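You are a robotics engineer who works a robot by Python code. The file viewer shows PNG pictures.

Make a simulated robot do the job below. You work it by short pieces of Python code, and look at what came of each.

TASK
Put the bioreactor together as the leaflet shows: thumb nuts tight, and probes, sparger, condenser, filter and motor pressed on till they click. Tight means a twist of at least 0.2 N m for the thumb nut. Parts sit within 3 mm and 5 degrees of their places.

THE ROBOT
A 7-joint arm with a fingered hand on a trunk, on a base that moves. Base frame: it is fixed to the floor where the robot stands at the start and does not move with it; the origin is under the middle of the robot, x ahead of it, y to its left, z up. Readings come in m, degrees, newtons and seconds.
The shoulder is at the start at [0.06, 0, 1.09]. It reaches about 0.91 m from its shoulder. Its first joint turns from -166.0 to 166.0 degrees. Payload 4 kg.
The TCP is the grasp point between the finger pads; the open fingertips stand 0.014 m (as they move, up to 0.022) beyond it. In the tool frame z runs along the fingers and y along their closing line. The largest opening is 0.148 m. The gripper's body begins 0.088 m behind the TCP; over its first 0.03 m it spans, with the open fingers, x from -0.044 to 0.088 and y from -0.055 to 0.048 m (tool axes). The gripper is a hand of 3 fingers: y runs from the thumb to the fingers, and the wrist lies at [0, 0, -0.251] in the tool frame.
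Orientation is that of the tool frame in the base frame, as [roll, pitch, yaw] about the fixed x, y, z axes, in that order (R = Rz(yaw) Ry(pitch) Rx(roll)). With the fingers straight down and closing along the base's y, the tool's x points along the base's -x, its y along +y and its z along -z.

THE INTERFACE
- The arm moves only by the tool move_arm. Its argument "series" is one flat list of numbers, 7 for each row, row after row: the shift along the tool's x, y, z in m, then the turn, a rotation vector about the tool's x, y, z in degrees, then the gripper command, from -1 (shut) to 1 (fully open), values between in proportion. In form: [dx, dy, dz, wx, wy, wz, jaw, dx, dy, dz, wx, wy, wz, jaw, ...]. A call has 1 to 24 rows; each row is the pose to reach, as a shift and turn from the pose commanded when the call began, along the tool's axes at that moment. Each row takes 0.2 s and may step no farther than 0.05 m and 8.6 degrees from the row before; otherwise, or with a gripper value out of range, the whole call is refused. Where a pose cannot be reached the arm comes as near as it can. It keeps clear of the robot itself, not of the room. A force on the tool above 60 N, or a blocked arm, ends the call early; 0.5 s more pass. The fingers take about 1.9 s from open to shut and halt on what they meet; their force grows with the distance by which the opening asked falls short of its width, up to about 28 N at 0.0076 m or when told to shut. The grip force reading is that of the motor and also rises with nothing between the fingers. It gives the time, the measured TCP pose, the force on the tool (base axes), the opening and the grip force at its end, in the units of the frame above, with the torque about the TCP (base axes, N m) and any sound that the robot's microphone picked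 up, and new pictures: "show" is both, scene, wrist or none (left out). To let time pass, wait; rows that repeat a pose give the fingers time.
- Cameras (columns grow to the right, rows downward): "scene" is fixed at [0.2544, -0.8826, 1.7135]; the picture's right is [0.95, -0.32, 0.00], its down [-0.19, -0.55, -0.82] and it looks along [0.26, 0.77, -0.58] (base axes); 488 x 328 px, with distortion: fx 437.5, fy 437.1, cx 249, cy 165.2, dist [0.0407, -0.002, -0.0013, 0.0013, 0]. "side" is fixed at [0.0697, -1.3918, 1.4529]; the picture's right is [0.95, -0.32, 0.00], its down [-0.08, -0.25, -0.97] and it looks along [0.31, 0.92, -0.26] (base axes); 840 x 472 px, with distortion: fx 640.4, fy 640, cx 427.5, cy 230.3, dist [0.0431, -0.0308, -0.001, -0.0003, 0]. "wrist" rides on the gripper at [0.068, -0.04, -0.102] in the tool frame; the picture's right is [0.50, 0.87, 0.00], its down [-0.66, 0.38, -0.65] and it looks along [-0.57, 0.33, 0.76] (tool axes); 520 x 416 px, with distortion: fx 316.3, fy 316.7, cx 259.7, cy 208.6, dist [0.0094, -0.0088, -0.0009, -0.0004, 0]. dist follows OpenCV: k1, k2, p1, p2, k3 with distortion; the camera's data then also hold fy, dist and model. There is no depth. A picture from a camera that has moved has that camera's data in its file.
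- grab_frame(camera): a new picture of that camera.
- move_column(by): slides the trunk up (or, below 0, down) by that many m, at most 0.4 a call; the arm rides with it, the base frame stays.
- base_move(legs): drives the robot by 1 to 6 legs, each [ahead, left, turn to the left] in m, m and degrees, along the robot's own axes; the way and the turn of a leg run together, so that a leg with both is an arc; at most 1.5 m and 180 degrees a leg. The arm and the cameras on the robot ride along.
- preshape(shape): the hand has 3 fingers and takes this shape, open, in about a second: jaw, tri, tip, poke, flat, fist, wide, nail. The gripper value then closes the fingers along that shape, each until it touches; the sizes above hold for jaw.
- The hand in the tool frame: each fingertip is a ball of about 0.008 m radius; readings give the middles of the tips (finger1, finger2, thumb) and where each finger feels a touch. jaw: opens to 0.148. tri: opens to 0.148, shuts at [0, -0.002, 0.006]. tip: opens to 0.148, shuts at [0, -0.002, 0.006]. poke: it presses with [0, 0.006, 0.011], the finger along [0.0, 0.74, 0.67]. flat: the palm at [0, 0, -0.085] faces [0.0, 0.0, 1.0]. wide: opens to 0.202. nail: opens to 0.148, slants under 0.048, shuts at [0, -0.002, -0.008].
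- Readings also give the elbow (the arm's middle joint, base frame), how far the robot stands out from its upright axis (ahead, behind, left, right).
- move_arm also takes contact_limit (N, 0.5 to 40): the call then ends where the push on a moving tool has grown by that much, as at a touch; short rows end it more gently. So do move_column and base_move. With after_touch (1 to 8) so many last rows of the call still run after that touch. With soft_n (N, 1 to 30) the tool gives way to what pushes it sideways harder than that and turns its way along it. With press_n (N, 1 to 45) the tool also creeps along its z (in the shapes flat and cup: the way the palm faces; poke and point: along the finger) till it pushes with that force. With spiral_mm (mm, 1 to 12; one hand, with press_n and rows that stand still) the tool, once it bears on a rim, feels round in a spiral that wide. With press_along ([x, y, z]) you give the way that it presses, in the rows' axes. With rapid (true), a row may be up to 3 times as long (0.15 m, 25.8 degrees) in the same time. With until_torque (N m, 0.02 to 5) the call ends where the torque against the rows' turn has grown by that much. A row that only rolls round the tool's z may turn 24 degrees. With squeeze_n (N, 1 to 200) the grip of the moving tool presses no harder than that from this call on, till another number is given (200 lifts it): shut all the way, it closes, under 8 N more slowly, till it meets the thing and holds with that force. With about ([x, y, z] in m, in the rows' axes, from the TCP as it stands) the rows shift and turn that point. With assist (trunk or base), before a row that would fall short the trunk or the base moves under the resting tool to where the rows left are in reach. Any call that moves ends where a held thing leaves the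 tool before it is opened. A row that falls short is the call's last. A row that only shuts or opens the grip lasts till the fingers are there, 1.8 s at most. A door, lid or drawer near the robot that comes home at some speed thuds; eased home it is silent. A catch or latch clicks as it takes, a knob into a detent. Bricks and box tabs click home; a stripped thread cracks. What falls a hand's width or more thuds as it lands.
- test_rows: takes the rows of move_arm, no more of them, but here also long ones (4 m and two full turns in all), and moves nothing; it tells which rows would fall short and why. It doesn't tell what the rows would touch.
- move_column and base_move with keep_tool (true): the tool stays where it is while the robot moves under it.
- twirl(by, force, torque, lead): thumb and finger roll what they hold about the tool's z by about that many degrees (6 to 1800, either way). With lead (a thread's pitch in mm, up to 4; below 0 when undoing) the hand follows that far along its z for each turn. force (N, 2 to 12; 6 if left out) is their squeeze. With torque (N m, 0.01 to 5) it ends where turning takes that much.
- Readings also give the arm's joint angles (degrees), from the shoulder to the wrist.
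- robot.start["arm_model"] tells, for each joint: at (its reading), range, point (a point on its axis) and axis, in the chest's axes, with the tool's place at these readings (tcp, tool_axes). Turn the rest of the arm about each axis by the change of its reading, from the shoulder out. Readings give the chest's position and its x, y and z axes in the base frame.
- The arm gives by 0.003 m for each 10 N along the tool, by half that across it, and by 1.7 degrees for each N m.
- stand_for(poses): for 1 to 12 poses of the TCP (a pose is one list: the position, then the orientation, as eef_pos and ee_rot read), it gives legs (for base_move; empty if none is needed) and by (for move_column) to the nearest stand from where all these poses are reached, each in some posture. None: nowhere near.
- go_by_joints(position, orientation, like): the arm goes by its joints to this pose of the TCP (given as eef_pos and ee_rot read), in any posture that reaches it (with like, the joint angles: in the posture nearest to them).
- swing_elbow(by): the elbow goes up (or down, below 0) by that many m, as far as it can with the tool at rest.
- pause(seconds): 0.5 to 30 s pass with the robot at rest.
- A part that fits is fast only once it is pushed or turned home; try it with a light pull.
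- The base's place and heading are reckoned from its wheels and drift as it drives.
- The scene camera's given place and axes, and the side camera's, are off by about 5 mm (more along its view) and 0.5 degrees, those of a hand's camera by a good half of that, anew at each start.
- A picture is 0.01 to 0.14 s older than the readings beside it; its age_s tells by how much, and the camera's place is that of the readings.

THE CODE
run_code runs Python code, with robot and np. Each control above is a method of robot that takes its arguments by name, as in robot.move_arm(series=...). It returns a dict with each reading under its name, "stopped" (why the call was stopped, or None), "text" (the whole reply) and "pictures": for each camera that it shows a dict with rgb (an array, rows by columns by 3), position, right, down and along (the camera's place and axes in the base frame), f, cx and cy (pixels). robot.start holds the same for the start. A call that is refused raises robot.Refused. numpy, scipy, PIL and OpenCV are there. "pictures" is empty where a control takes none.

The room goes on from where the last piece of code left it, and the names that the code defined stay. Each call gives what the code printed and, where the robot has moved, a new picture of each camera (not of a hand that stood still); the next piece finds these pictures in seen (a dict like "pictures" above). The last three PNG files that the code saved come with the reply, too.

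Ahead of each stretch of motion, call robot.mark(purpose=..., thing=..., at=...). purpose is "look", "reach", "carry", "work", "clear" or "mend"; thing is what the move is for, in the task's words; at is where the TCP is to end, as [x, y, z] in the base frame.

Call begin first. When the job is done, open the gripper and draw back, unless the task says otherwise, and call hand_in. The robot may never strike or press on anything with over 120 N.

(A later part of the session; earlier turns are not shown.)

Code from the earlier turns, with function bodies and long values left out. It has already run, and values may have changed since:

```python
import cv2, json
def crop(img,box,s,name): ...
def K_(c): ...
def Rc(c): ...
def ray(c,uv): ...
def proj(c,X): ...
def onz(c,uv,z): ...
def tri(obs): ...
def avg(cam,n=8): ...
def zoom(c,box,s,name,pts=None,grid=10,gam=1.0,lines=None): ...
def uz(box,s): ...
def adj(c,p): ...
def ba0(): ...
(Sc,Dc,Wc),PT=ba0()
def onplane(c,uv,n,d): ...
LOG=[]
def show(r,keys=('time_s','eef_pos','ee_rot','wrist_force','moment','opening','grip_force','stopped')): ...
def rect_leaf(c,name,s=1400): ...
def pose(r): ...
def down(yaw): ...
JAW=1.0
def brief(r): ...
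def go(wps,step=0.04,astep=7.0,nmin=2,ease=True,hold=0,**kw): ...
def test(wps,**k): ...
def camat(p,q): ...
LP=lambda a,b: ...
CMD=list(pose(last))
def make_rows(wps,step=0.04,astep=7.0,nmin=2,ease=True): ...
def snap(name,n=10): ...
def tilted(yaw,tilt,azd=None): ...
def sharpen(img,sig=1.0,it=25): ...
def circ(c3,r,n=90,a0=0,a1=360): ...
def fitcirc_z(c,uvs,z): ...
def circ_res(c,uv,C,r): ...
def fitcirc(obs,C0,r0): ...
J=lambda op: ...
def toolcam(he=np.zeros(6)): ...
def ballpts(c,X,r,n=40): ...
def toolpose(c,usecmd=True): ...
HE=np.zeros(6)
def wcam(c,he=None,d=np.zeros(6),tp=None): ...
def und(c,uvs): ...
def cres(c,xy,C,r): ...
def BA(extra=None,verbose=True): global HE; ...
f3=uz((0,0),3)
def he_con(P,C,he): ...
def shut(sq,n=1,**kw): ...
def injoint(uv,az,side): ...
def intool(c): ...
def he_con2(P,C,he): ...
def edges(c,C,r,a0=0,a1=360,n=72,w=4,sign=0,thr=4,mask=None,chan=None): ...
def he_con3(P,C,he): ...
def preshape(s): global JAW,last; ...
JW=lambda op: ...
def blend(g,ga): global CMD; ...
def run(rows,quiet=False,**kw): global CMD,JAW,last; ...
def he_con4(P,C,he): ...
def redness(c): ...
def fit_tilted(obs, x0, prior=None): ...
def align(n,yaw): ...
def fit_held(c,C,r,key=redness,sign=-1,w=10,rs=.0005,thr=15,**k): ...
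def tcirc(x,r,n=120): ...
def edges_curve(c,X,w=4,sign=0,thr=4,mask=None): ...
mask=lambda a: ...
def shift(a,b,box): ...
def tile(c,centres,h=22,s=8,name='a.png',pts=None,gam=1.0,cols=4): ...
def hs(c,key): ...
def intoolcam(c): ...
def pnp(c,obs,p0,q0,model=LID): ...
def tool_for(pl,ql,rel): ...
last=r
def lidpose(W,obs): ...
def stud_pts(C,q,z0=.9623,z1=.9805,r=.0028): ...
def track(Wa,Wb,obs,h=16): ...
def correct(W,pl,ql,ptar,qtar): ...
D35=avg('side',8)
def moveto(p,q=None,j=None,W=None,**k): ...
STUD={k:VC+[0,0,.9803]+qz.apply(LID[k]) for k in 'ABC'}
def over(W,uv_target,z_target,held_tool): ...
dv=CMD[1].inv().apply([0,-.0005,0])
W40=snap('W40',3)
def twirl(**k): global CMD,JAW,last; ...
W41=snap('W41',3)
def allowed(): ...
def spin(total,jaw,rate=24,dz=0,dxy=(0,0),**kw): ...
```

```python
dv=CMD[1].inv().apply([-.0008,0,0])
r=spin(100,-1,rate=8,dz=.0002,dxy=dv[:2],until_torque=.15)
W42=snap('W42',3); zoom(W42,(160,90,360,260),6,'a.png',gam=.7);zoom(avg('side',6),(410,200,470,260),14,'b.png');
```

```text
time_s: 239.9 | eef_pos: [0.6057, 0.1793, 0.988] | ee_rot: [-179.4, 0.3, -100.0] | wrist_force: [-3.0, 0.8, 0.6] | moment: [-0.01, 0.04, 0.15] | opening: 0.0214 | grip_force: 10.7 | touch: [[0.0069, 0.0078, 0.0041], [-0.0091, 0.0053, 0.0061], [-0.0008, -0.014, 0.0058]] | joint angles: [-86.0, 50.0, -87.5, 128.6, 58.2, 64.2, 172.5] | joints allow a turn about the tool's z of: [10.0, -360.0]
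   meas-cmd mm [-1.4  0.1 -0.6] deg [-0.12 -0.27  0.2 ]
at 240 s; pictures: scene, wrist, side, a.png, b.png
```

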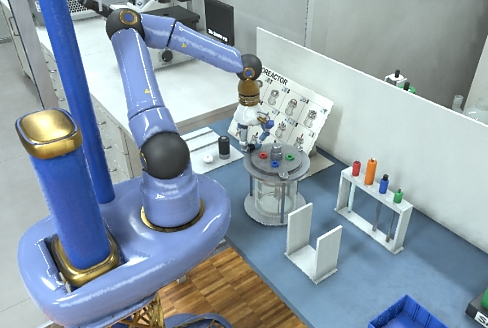

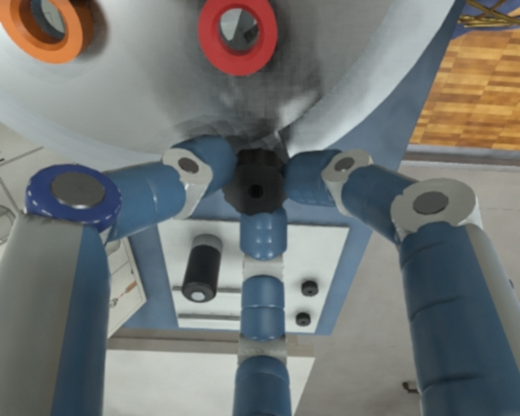

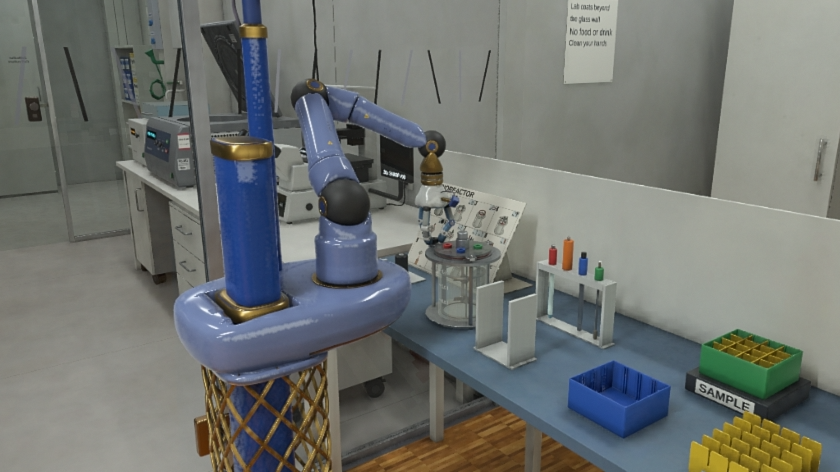

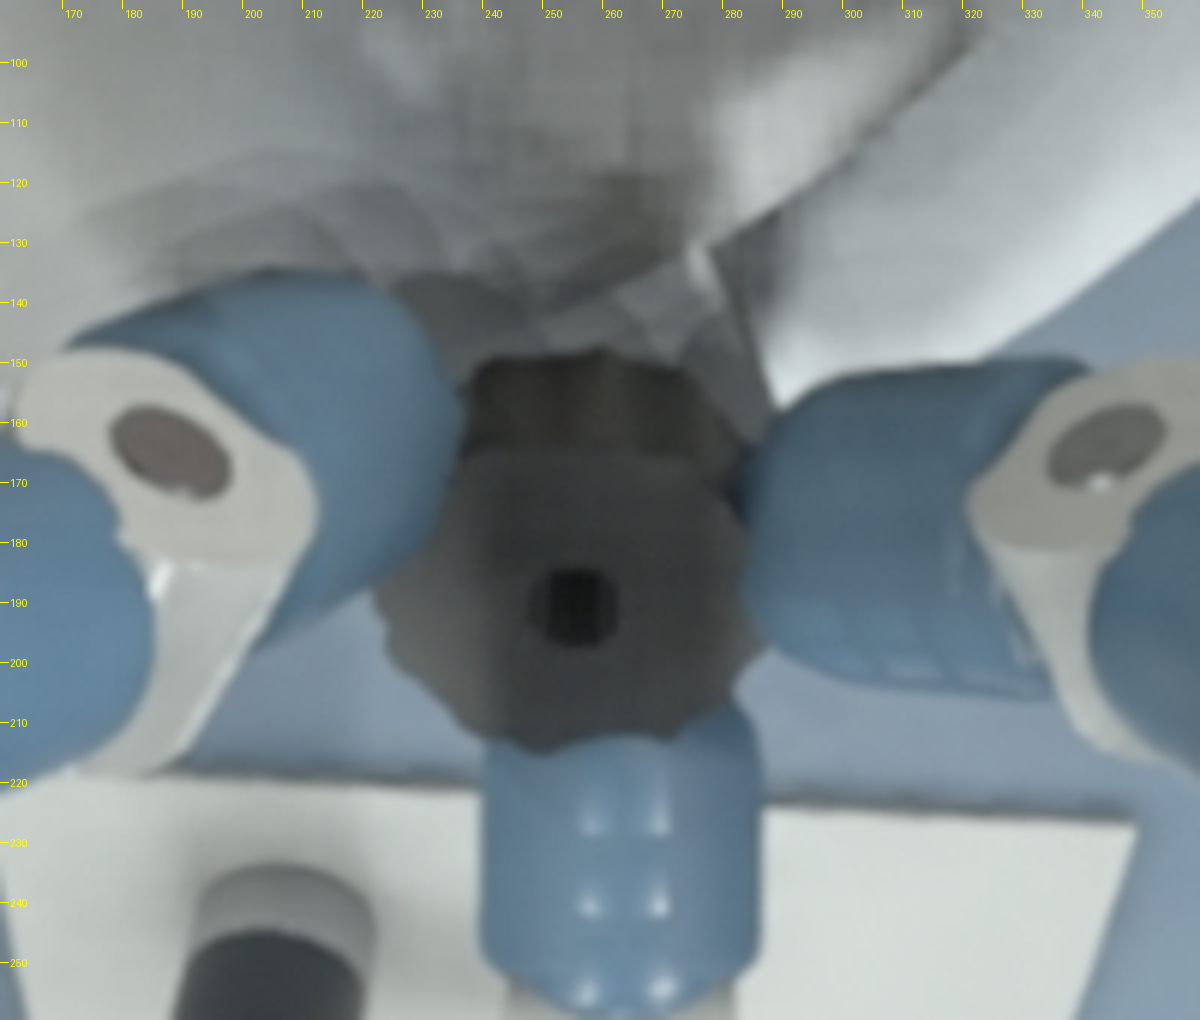

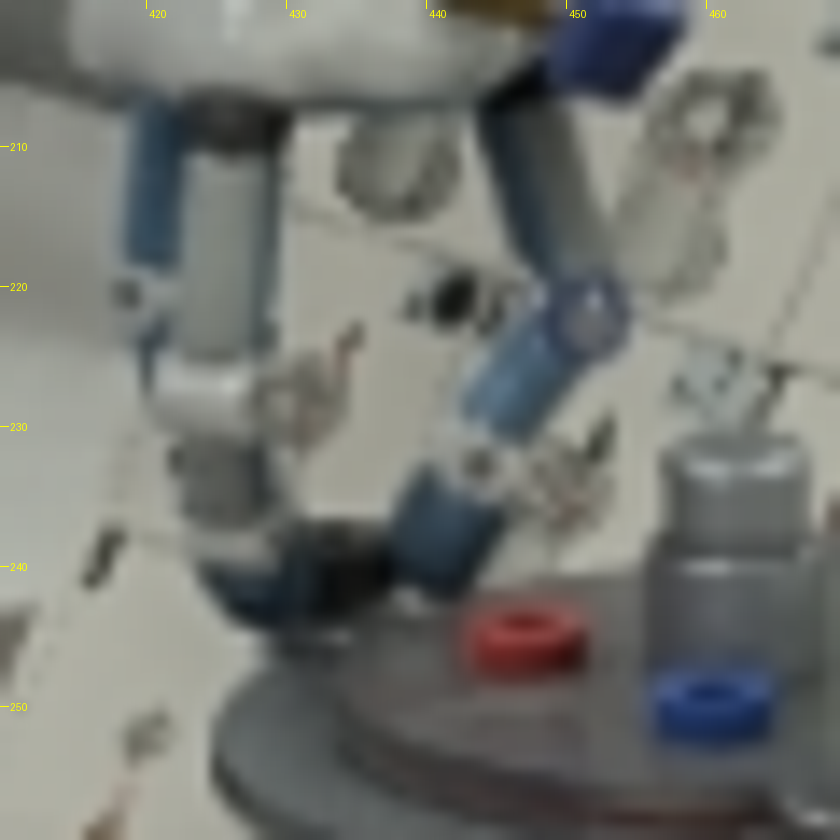

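```python
D42=avg('side',8); S42=avg('scene',8)
for nm_,box in dict(hub=(454,228,472,246),blue=(454,246,468,255),green=(470,242,485,252),flangeR=(488,244,503,262),base=(422,302,445,326),rod=(464,275,476,300),rack=(545,240,600,285)).items(): print(nm_,shift(D35,D42,box))
print(last['elbow'])
zoom(D42,(415,225,515,280),12,'b.png');
```

```text
hub [-0.55  0.08]
blue [-0.4  -0.29]
green [-0.44 -0.4 ]
flangeR [-0.13  0.04]
base [-0.05 -0.14]
rod [ 0.03 -0.02]
rack [ 0.01 -0.02]
[0.3081, 0.2393, 1.3589]
at 240 s; pictures: b.png
```

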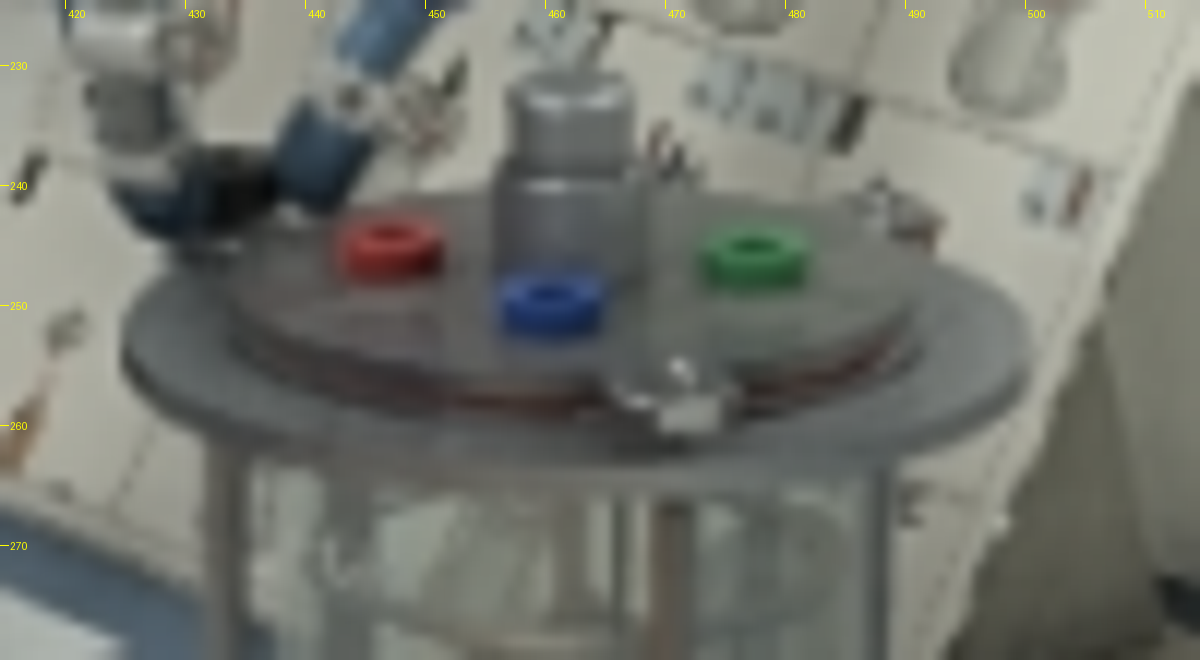

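```python
r=spin(-65,-1,rate=12,dz=-.0002)
D43=avg('side',8)
for nm_,box in dict(hub=(454,228,472,246),blue=(454,246,468,255),green=(470,242,485,252),rod=(464,275,476,300)).items(): print(nm_,shift(D35,D43,box))
zoom(D43,(415,225,515,280),12,'b.png');
```

```text
time_s: 241.7 | eef_pos: [0.6072, 0.1765, 0.9891] | ee_rot: [-179.5, -0.2, -35.7] | wrist_force: [-0.8, -4.6, -0.6] | moment: [-0.05, -0.01, -0.07] | opening: 0.0214 | grip_force: 9.3 | touch: [[0.0091, 0.0053, 0.0051], [-0.01, 0.004, 0.0057], [-0.0007, -0.0147, 0.0062]] | joint angles: [-83.5, 36.3, -78.8, 128.7, 46.6, 53.1, 117.9] | joints allow a turn about the tool's z of: [70.0, -330.0]
   meas-cmd mm [ 0.3 -2.8  0.4] deg [ 0.02  0.   -0.56]
hub [-0.29  0.15]
blue [-0.26  0.02]
green [-0.19 -0.04]
rod [0.09 0.14]
at 242 s; pictures: scene, wrist, side, b.png
```

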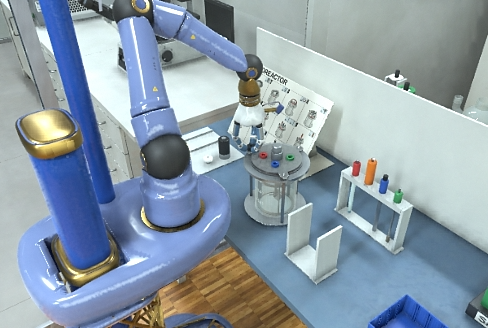

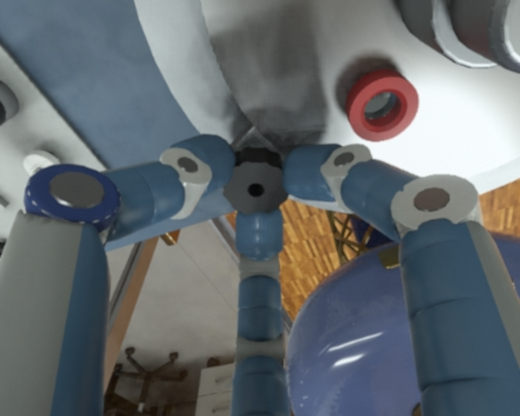

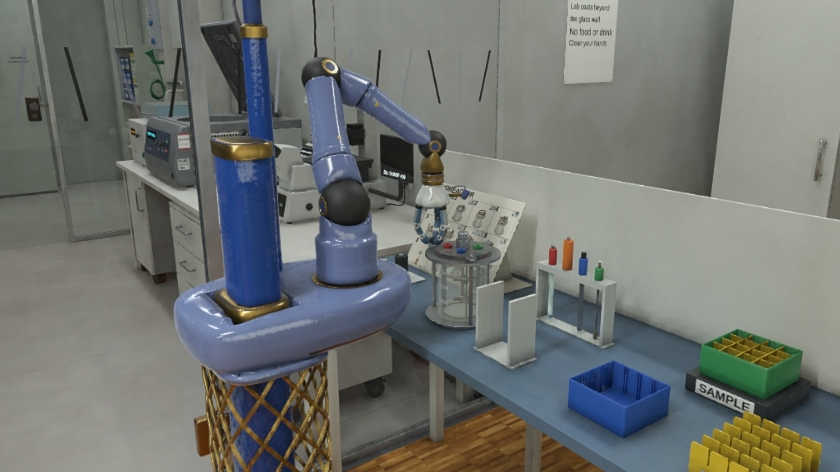

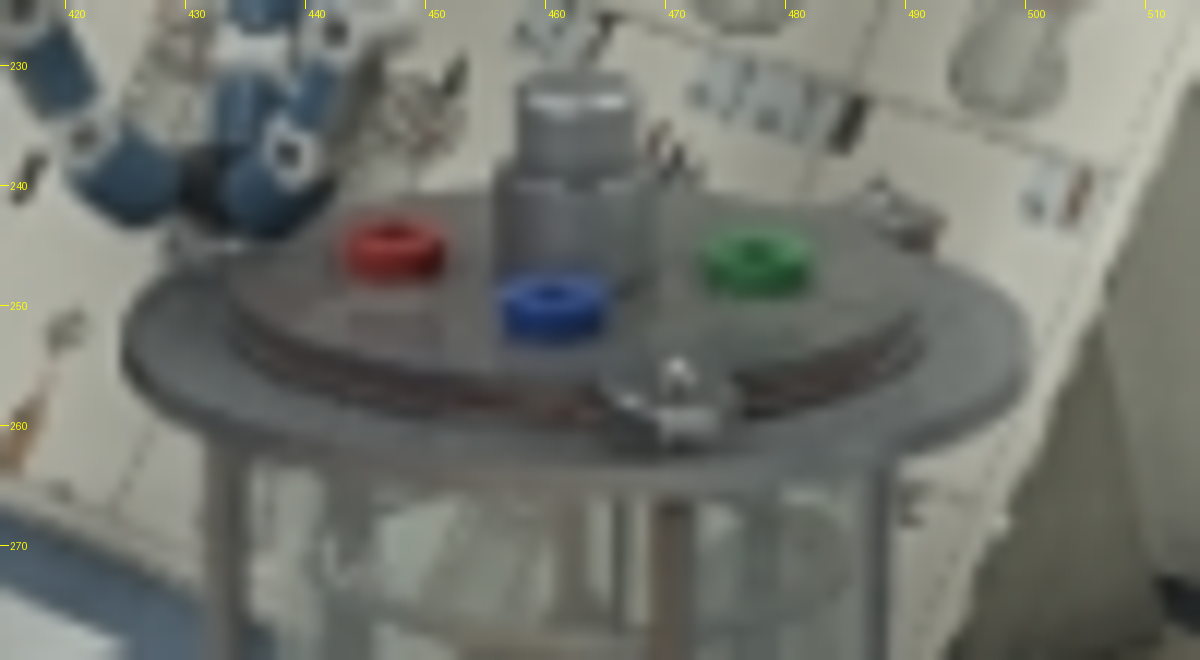

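```python
robot.mark(purpose='clear',thing='thumb nut',at=[.607,.177,1.03])
run([[0,0,0,0,0,0,J(.036)]],quiet=True)
p=CMD[0].copy()
robot.mark(purpose='reach',thing='thumb nut',at=[.4242,.4623,.8045])
wps=[(p+[0,0,.035],down(-22),J(.04)),([.56,.26,1.04],down(30),J(.043)),([.45,.43,.93],down(105),J(.043)),([.4242,.4623,.86],down(130),J(.043))]
rows=make_rows(wps,astep=8.3,ease=False); print(len(rows),robot.test_rows(series=[float(x) for x in rows.ravel()])['text'])
r=run(rows); print(r['elbow'])
W44=snap('W44',6); zoom(W44,(0,0,520,416),3,'a.png',grid=20,gam=.7,pts=proj(wcam(W44),[PT['nut3'],PT['nut2']]));
```

```text
20 every row is in reach
fingertips at the last pose, as now bent (base frame): [[0.421, 0.486, 0.853], [0.448, 0.452, 0.853], [0.404, 0.445, 0.853]]
time_s: 247.8 | eef_pos: [0.4233, 0.4615, 0.8591] | ee_rot: [-179.9, -0.2, 129.9] | wrist_force: [-0.3, -0.7, 0.5] | moment: [0.01, 0.01, -0.02] | opening: 0.041 | grip_force: 0.2 | joint angles: [-80.2, 50.0, -25.1, 96.4, 30.1, 40.5, 16.6] | joints allow a turn about the tool's z of: [180.0, -250.0]
   meas-cmd mm [-0.9 -0.8 -0.9] deg [ 0.09  0.21 -0.1 ]
[0.3086, 0.2547, 1.3357]
at 248 s; pictures: scene, wrist, side, a.png
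```

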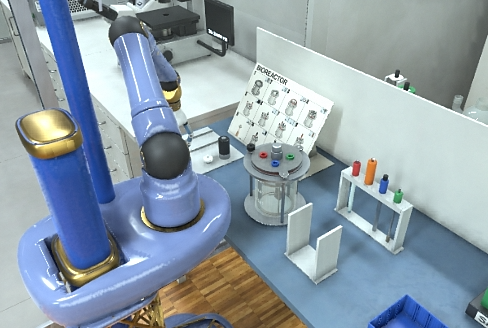

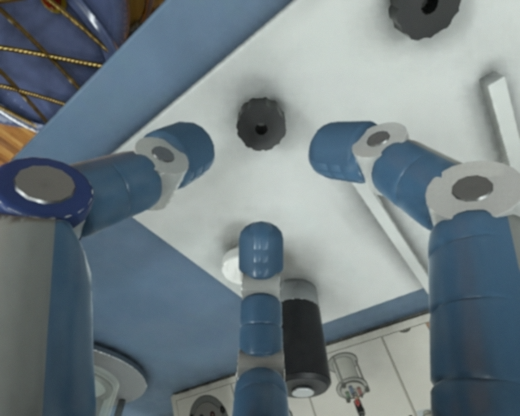

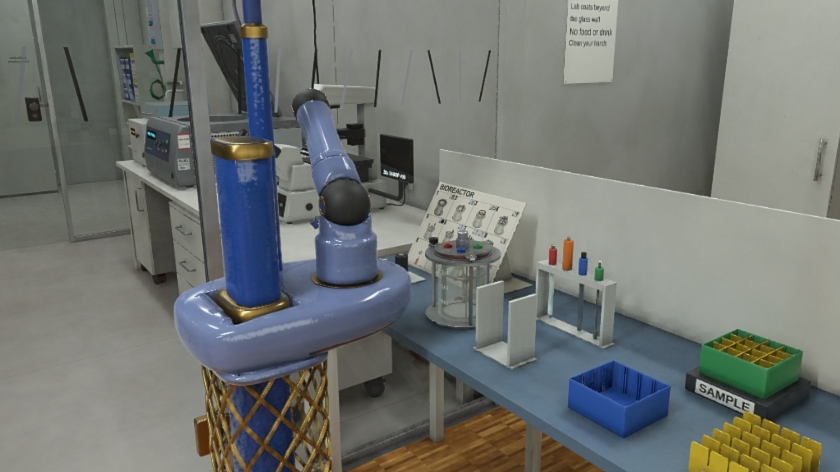

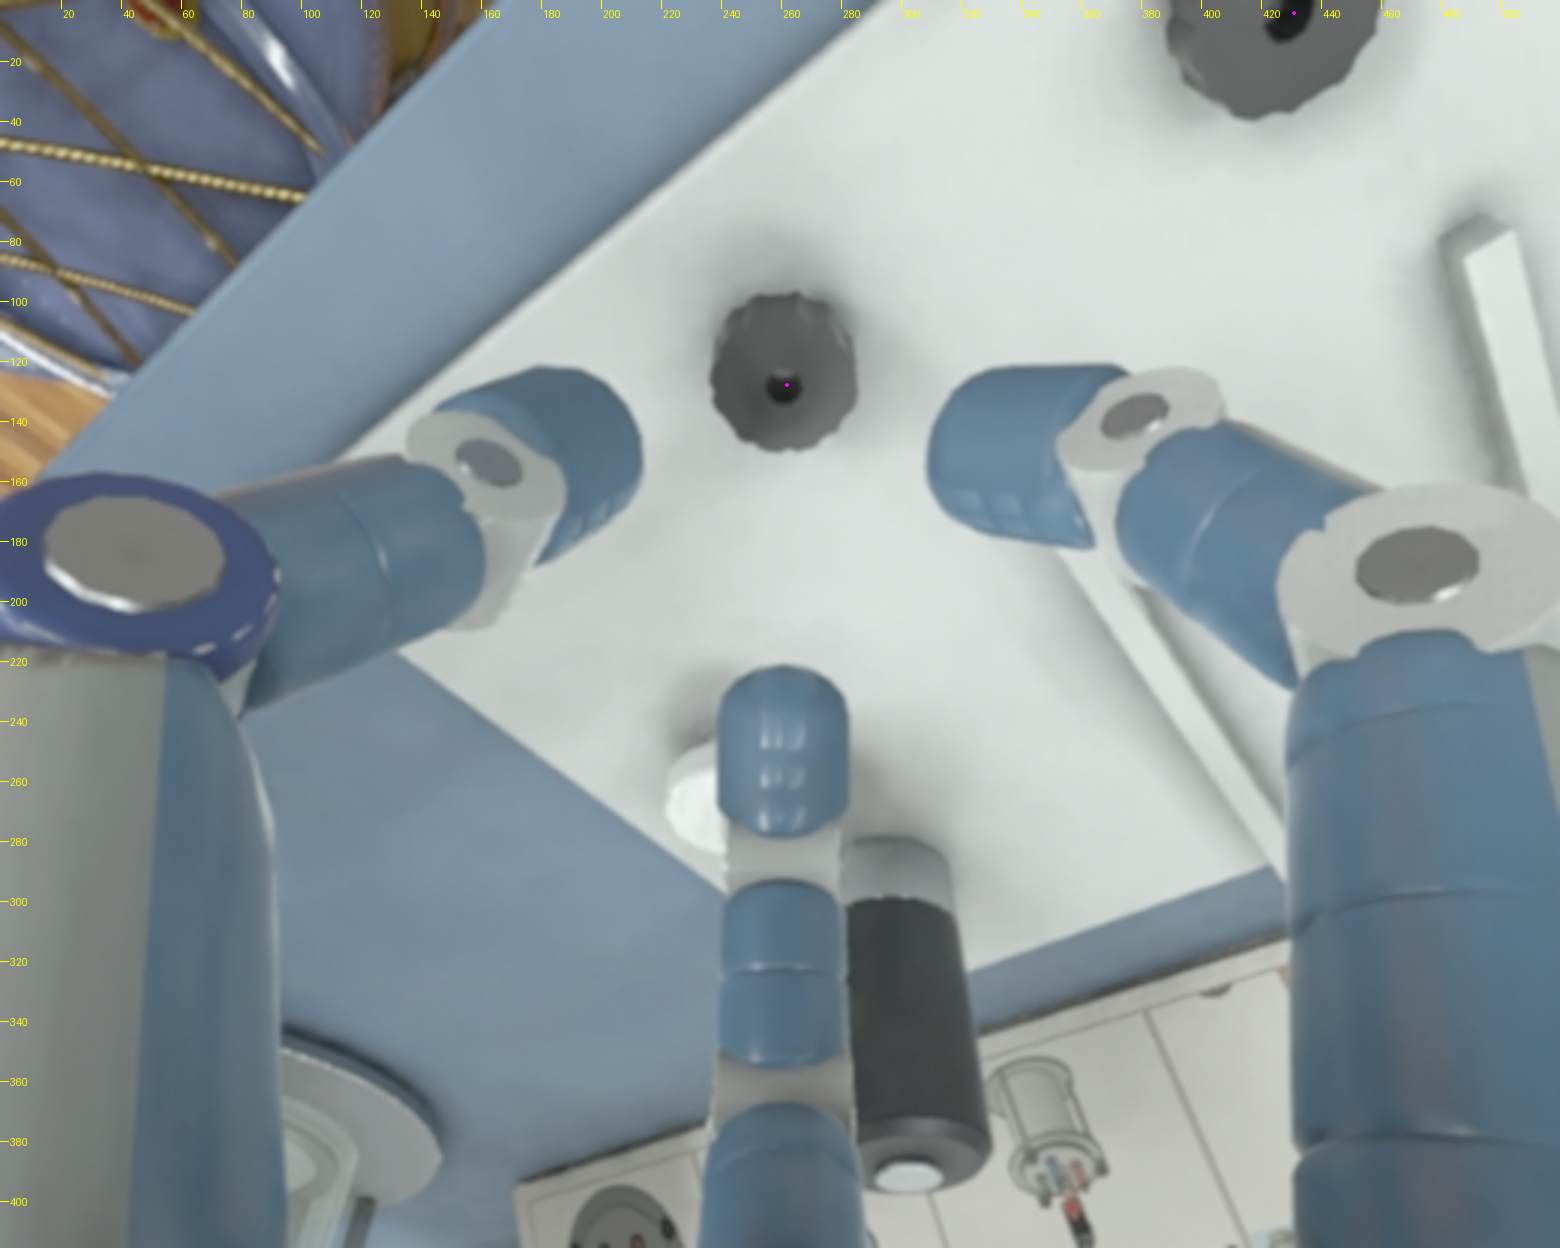

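```python
c=wcam(W44); T=onz(c,(261.0,128.6),.8045); print(T); N3=onz(c,f3(1289,20),.8042); print(N3)
r=moveto([T[0],T[1],.8048],down(130),J(.040),W=W44,step=.014)
r=shut(8,2)
robot.mark(purpose='carry',thing='thumb nut',at=[.7517,.139,.994])
p=CMD[0].copy(); S_=STUD['C']
r=go([(p+[0,0,.04],down(135),None),([.47,.40,.98],down(165),None),([.62,.24,1.075],down(220),None),([.74,.147,1.06],down(262),None),([S_[0],S_[1],1.035],down(272),None)],astep=8,ease=False)
W45=snap('W45',8); c=wcam(W45); zoom(W45,(160,60,360,230),6,'a.png',gam=.8,pts=np.vstack([proj(c,circ(S_,.0025,16)),proj(c,circ(S_-[0,0,.007],.004,16))]));
```

```text
[0.4243 0.4617 0.8045]
[0.3968 0.5448 0.8042]
time_s: 249.2 | eef_pos: [0.4254, 0.4605, 0.8037] | ee_rot: [-179.8, -0.1, 129.9] | wrist_force: [-0.1, -0.2, -0.6] | moment: [0.0, -0.02, 0.01] | opening: 0.0391 | grip_force: 0.1 | joint angles: [-77.5, 56.4, -21.5, 94.7, 32.0, 35.2, 15.1] | joints allow a turn about the tool's z of: [180.0, -250.0]
   meas-cmd mm [ 1.2 -0.9 -1.5] deg [-0.05  0.22 -0.1 ]
time_s: 250.7 | eef_pos: [0.4253, 0.4605, 0.8035] | ee_rot: [-179.8, -0.1, 129.9] | wrist_force: [-0.5, 0.5, 0.2] | mean force: [-0.11, 0.0, 0.15] | moment: [0.02, 0.0, -0.02] | opening: 0.0201 | grip_force: 7.8 | touch: [[0.0117, 0.0064, 0.0054], [-0.0109, 0.005, 0.0064], [0.0003, -0.0124, 0.0055]] | joint angles: [-77.5, 56.4, -21.5, 94.8, 32.1, 35.2, 15.0] | joints allow a turn about the tool's z of: [180.0, -250.0]
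   meas-cmd mm [ 0.8 -0.6 -1.3] deg [-0.04  0.15 -0.07]
time_s: 255.0 | eef_pos: [0.752, 0.1408, 1.0388] | ee_rot: [-180.0, -0.2, -88.1] | wrist_force: [0.6, -0.1, 0.1] | moment: [-0.02, -0.01, 0.0] | opening: 0.0202 | grip_force: 8.1 | touch: [[0.0123, 0.0051, 0.0059], [-0.0111, 0.0048, 0.006], [-0.0003, -0.0123, 0.0058]] | joint angles: [-21.3, 24.1, -21.6, 101.3, 10.1, 56.6, -169.2] | joints allow a turn about the tool's z of: [360.0, -10.0]
   meas-cmd mm [0.3 1.8 3.8] deg [-0.2  -0.01 -0.1 ]
at 255 s; pictures: scene, wrist, side, a.png
```

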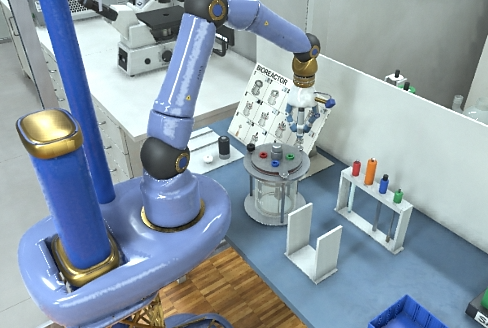

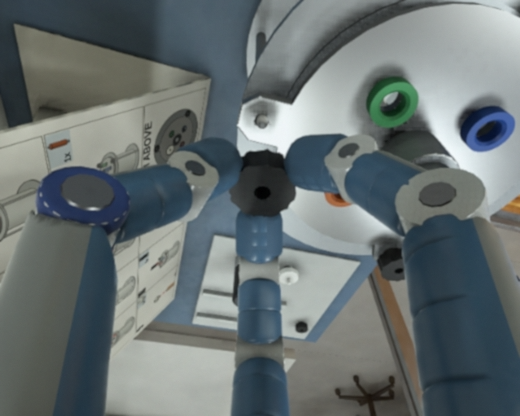

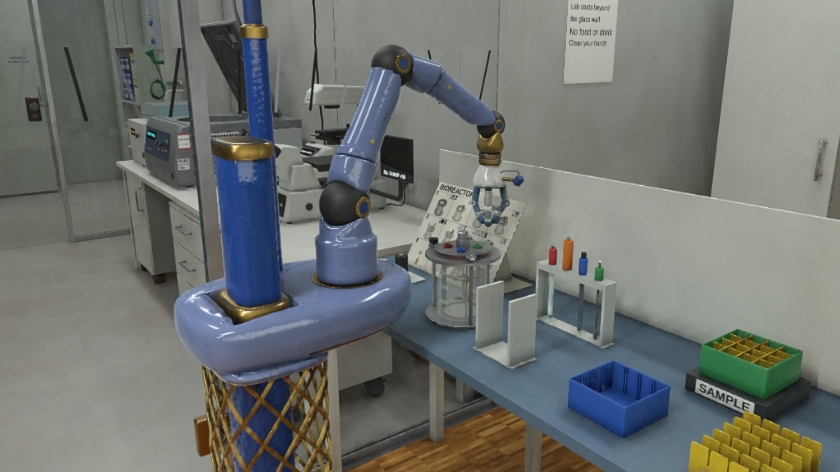

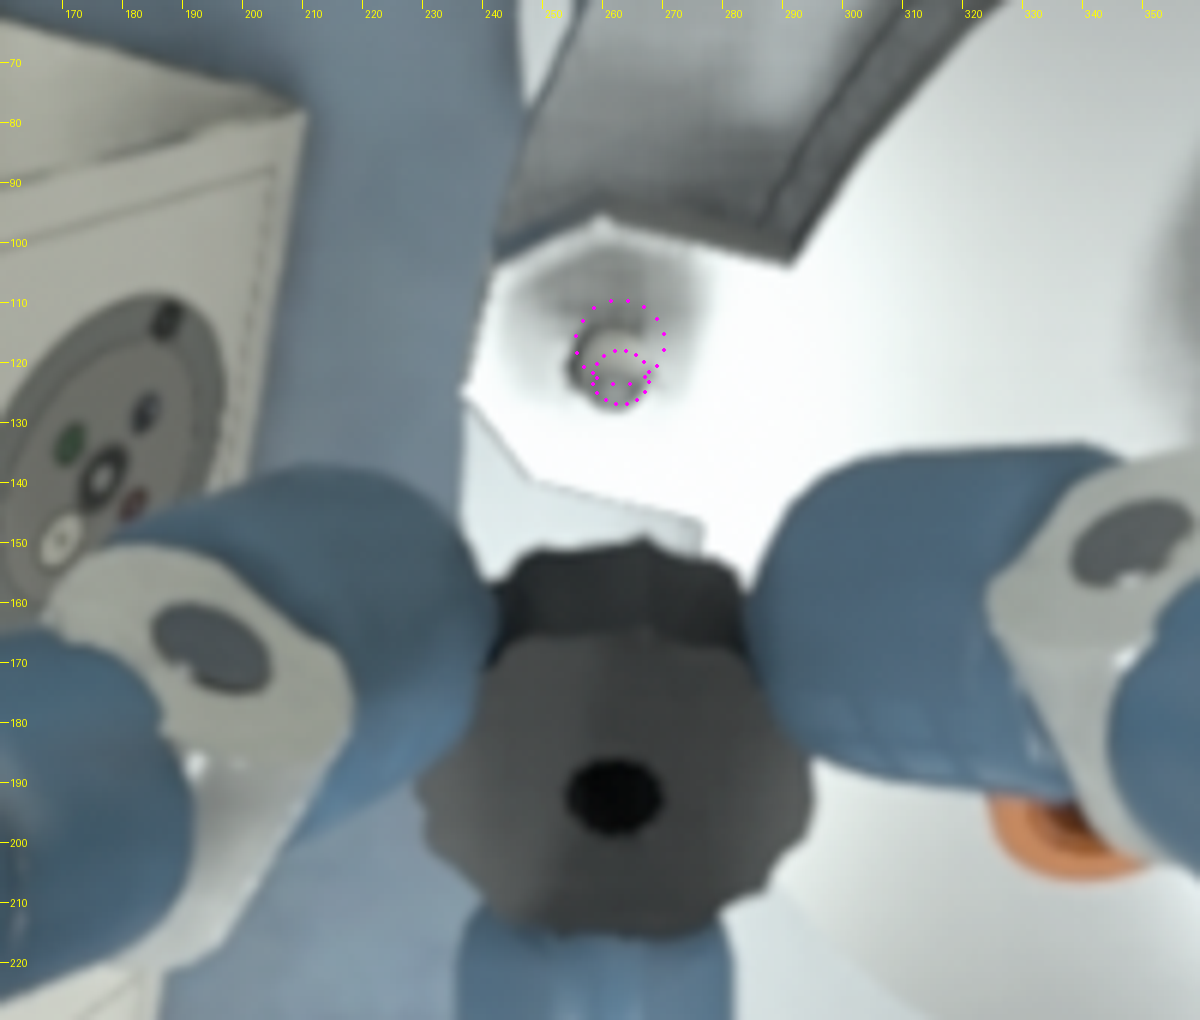

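```python
tc=toolcam(HE); NT=onz(tc,(262.0,192.3),.000); d=over(W45,(262.0,124.0),.9805,NT)
p=CMD[0]+[d[0],d[1],0]
go([([p[0],p[1],1.004],down(272),None)],step=.012,quiet=True)
r=go([([p[0],p[1],.987],down(272),None)],step=.0015,ease=False,contact_limit=2.5)
if r['eef_pos'][2]<.9965:
    robot.mark(purpose='work',thing='thumb nut',at=[.7517,.139,.988])
    r=run([[0,0,0,0,0,0,-1]]*2,press_n=2.5)
    r=spin(300,-1,rate=22,press_n=2.5,until_torque=.12)
W46=snap('W46',3); zoom(W46,(160,90,360,260),6,'a.png',gam=.7);
```

```text
target [0.7517 0.1399 0.9805] held [0.7514 0.1409 1.0376] d mm [ 0.3 -1. ]
time_s: 258.4 | eef_pos: [0.7522, 0.1386, 0.9925] | ee_rot: [-179.8, 0.2, -87.6] | wrist_force: [-1.1, 0.3, -1.3] | moment: [-0.01, -0.01, 0.03] | opening: 0.02 | grip_force: 8.0 | touch: [[0.0129, 0.0056, 0.0062], [-0.0113, 0.0051, 0.006], [-0.001, -0.0133, 0.0061]] | joint angles: [-12.4, 26.9, -10.6, 104.6, 6.5, 48.9, -166.8] | joints allow a turn about the tool's z of: [360.0, -60.0] | stopped in row 9: the force on the tool changed by as much as was asked; the commanded pose now lies on the row's line, as far along as the tool got
   meas-cmd mm [-0.  -0.7  5.5] deg [ 0.21 -0.19  0.4 ]
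   (CMD reset)
time_s: 259.1 | eef_pos: [0.7524, 0.1385, 0.992] | ee_rot: [-179.8, 0.2, -87.6] | wrist_force: [-2.7, 0.8, 1.7] | mean force: [-1.65, 1.67, 1.25] | moment: [0.01, 0.01, -0.02] | opening: 0.02 | grip_force: 7.5 | touch: [[0.0132, 0.0052, 0.0055], [-0.0107, 0.0049, 0.0059], [0.0002, -0.0118, 0.0055]] | joint angles: [-12.3, 27.0, -10.6, 104.5, 6.6, 48.8, -166.9] | joints allow a turn about the tool's z of: [360.0, -60.0]
   meas-cmd mm [ 0.2 -0.1 -0.5] deg [0. 0. 0.]
   (CMD reset)
time_s: 262.4 | eef_pos: [0.751, 0.1387, 0.9918] | ee_rot: [-179.9, -0.1, -28.2] | wrist_force: [-3.2, 0.4, 2.1] | moment: [0.0, 0.02, 0.02] | opening: 0.0199 | grip_force: 7.6 | touch: [[0.0116, 0.0051, 0.0053], [-0.0107, 0.0056, 0.0062], [-0.0001, -0.0117, 0.0055]] | joint angles: [-51.2, 46.8, -67.4, 104.7, 48.9, 63.6, 100.8] | joints allow a turn about the tool's z of: [80.0, -360.0]
   meas-cmd mm [-1.4  0.2 -0.2] deg [-0.17  0.06 -0.6 ]
   (CMD reset)
at 262 s; pictures: scene, wrist, side, a.png
```

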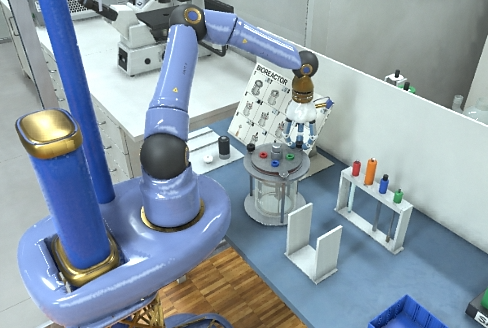

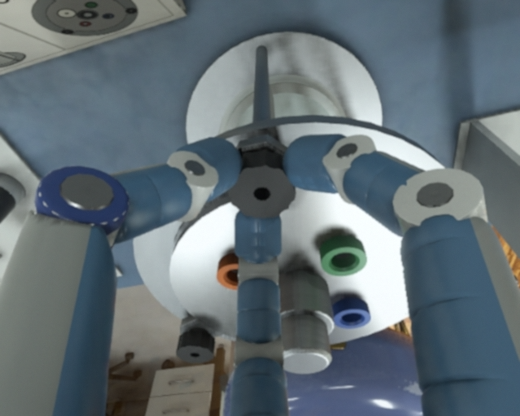

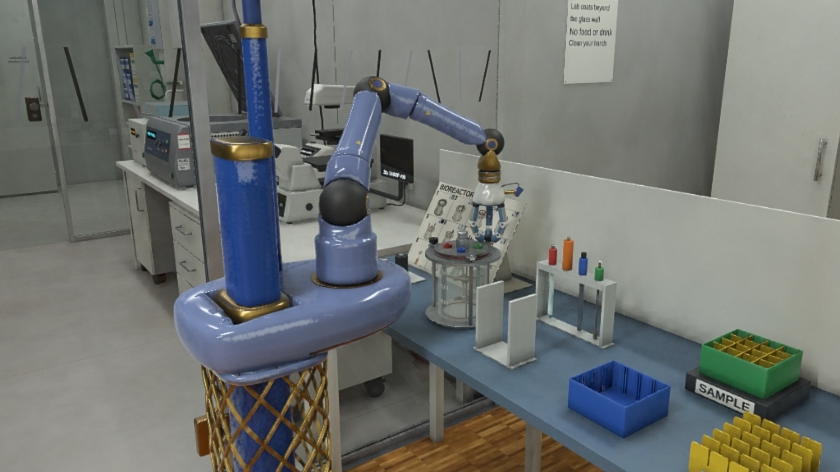

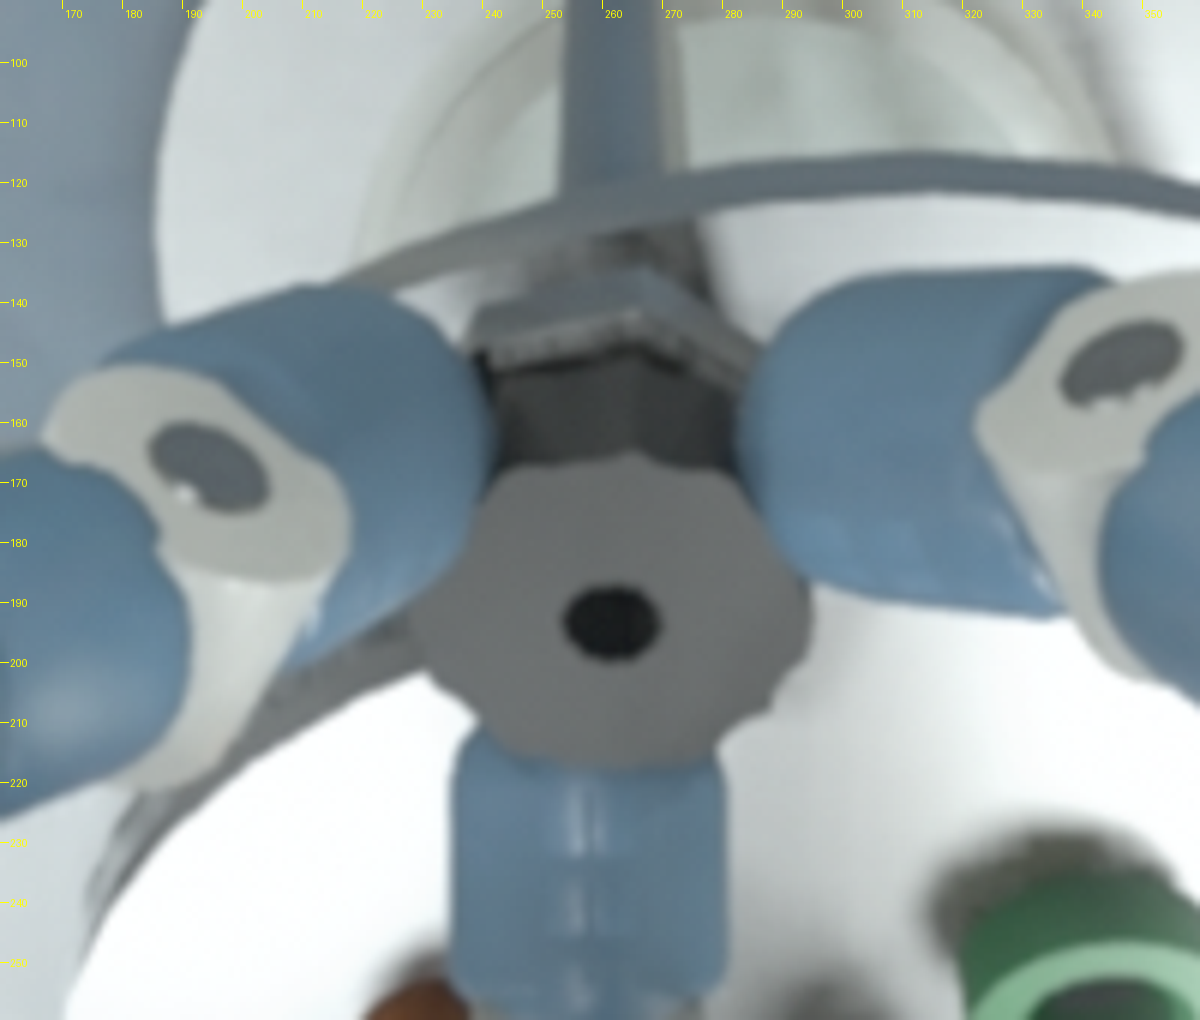

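```python
def rewind(ang,sq,centre=None,op=.031):
    dv=np.zeros(3) if centre is None else CMD[1].inv().apply(np.r_[np.clip(np.array(centre)[:2]-pose(last)[0][:2],-.002,.002)*.6,0])
    n=int(np.ceil(ang/24))+1; w=np.ones(n); w[0]=w[-1]=.5; t=np.cumsum(w)/w.sum()
    rows=[[0,0,0,0,0,0,J(op)]]+[[dv[0]*a,dv[1]*a,0,0,0,-ang*a,J(op)] for a in t]+[[dv[0],dv[1],0,0,0,-ang,-1]]
    return run(rows,squeeze_n=sq,quiet=True)
def line(r,tag=''): print(tag,r['time_s'],r['eef_pos'],'yaw',r['ee_rot'][2],'F',r['wrist_force'],'M',r['moment'],'grip',r['grip_force'],'j',np.round(r['joint angles']).astype(int)[[0,2,6]],r['stopped'])
def rundown(centre,ang,nmax,first=None,tq=.10):
    for i in range(nmax):
        r=rewind(first if (i==0 and first) else ang,8,centre)
        if r['stopped']: line(r,'rewind'); return r
        r=spin(ang,-1,rate=22,dz=ang/360*.001,until_torque=tq,quiet=True); line(r,f'stroke {i}')
        if r['stopped']: return r
    return r
r=rundown([.7515,.139],270,4,first=285)
D47=avg('side',8)
for nm_,box in dict(red=(441,241,453,250),blue=(454,246,468,255),rod=(464,275,476,300)).items(): print(nm_,shift(D43,D47,box))
W47=snap('W47',3); zoom(W47,(160,90,360,260),6,'a.png',gam=.7);
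```

```text
stroke 0 270.9 [0.7534, 0.14, 0.9897] yaw -13.0 F [-1.2, 1.1, 0.1] M [-0.02, 0.01, -0.02] grip 5.2 j [-50 -64  88] None
stroke 1 279.6 [0.7505, 0.1371, 0.9889] yaw -13.0 F [0.0, -1.5, 1.3] M [0.02, 0.01, 0.0] grip 6.0 j [-50 -65  87] None
stroke 2 288.8 [0.7516, 0.1381, 0.9894] yaw -13.2 F [-1.1, -2.9, 0.0] M [-0.01, 0.03, 0.02] grip 8.2 j [-50 -64  88] None
stroke 3 298.0 [0.7535, 0.1405, 0.9868] yaw -12.9 F [-1.9, -2.9, 0.2] M [-0.01, 0.0, 0.02] grip 7.8 j [-50 -64  88] None
red [0.45 0.18]
blue [ 0.08 -0.  ]
rod [-0.01  0.08]
at 298 s; pictures: scene, wrist, side, a.png
```

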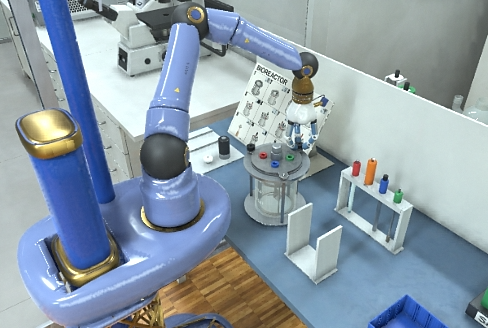

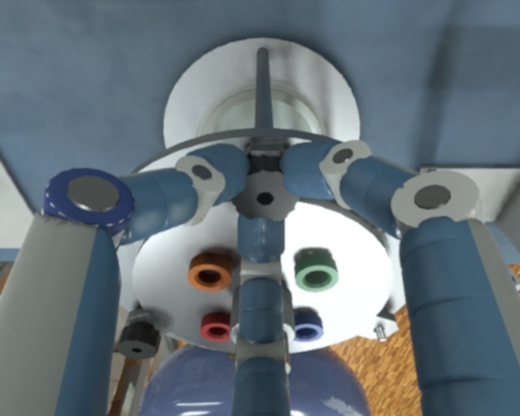

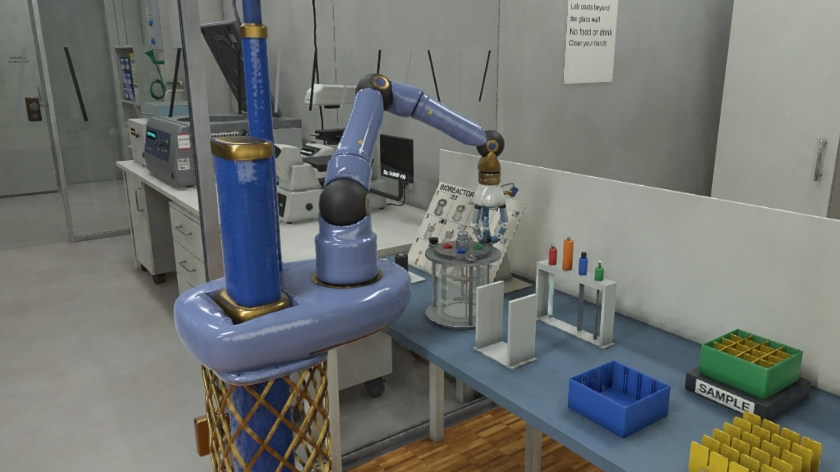

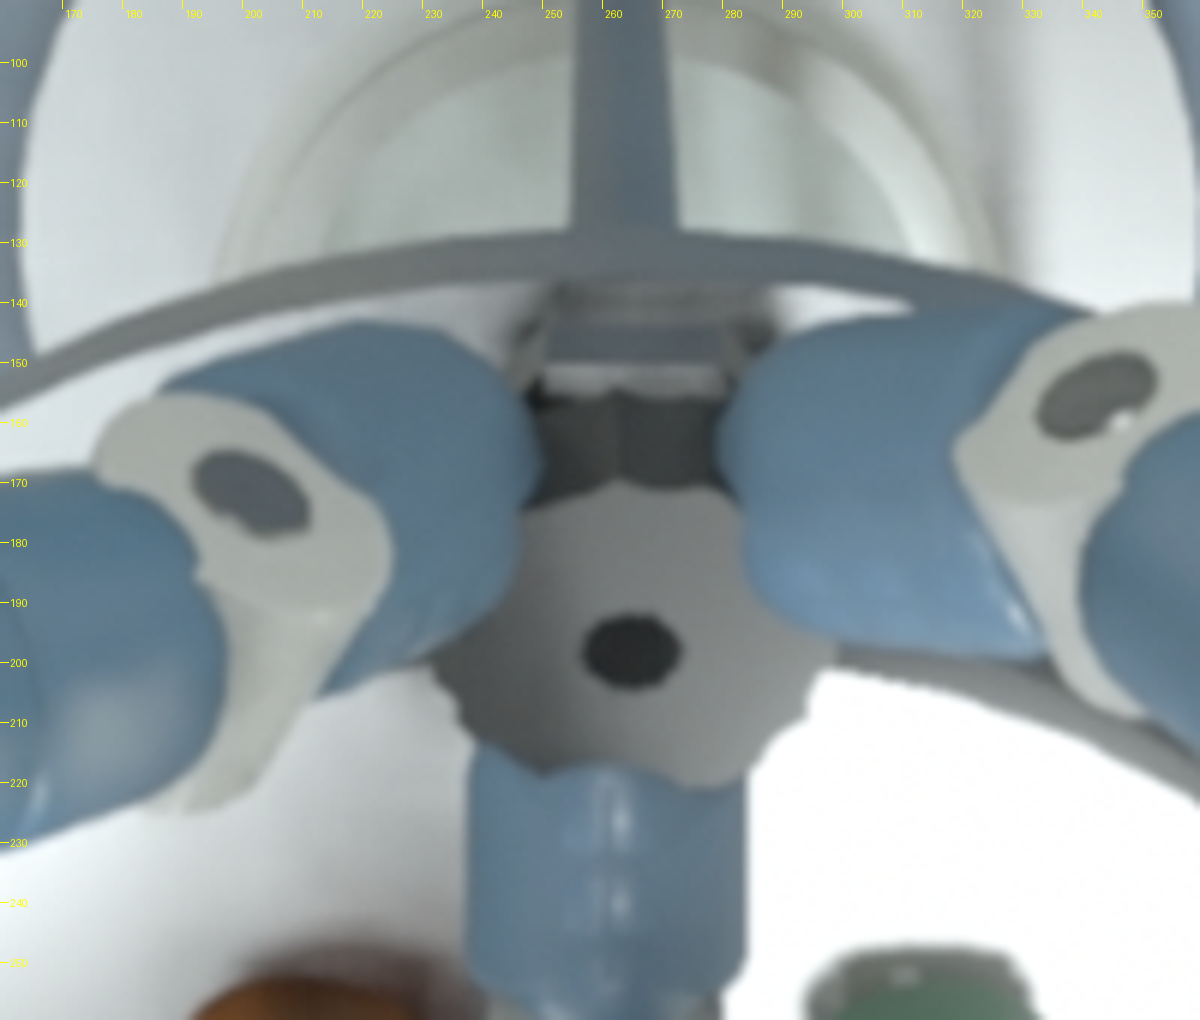

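```python
print([l for l in last['text'].split('\n') if l.startswith(('touch','opening','fingertips'))])
def rewind(ang,sq,centre=None,op=.031,z=None):
    d=np.zeros(3); pm=(pose(last)[0]+CMD[0])/2
    if centre is not None: d[:2]=np.clip(np.array(centre)[:2]-pm[:2],-.002,.002)*.7
    if z is not None: d[2]=np.clip(z-pm[2],-.003,.003)
    dv=CMD[1].inv().apply(d)
    n=int(np.ceil(ang/24))+1; w=np.ones(n); w[0]=w[-1]=.5; t=np.cumsum(w)/w.sum()
    rows=[[0,0,0,0,0,0,J(op)]]+[[*(dv*a),0,0,-ang*a,J(op)] for a in t]+[[*dv,0,0,-ang,-1]]
    return run(rows,squeeze_n=sq,quiet=True)
r=rewind(270,8,[.7517,.139],z=.9895); brief(r)
r=spin(270,-1,rate=13,dz=.0006,until_torque=.09); 
D48=avg('side',8)
for nm_,box in dict(red=(441,241,453,250),blue=(454,246,468,255),rod=(464,275,476,300)).items(): print(nm_,shift(D43,D48,box))
```

```text
['opening: 0.0198', 'fingertips: [[0.0125, 0.0096, 0.0035], [-0.0144, 0.0078, 0.0039], [0.0005, -0.0146, 0.0042]]', 'touch: [[0.0111, 0.0068, 0.0041], [-0.0114, 0.0073, 0.0055], [0.0001, -0.0108, 0.0042]]']
time_s: 303.3 | eef_pos: [0.7517, 0.1396, 0.9894] | ee_rot: [-179.9, 0.0, -102.9] | wrist_force: [1.2, -0.7, -0.4] | moment: [-0.02, 0.0, 0.0] | opening: 0.0218 | grip_force: 5.1 | touch: [[0.0107, 0.0063, 0.0048], [-0.0096, 0.0067, 0.0059], [0.0002, -0.0129, 0.0051]] | joint angles: [-7.6, 26.9, -4.5, 104.9, 2.8, 48.2, -148.4] | joints allow a turn about the tool's z of: [360.0, -70.0]
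time_s: 306.1 | eef_pos: [0.7534, 0.141, 0.9878] | ee_rot: [-180.0, 0.2, 131.2] | wrist_force: [2.6, 2.3, 0.4] | moment: [-0.03, 0.0, 0.14] | opening: 0.0229 | grip_force: 8.1 | touch: [[0.0088, 0.0063, 0.0056], [-0.011, 0.0058, 0.0055], [0.0007, -0.0125, 0.0046]] | joint angles: [-29.3, 30.6, -32.2, 104.6, 20.2, 50.6, -36.5] | joints allow a turn about the tool's z of: [240.0, -200.0] | stopped in row 12: the torque grew by the amount asked; the commanded pose is now the measured one
   meas-cmd mm [ 2.2  2.  -1.4] deg [ -0.33   0.12 144.15]
   (CMD reset)
red [0.44 0.14]
blue [-0.04  0.05]
rod [-0.09  0.06]
at 306 s; pictures: scene, wrist, side
```

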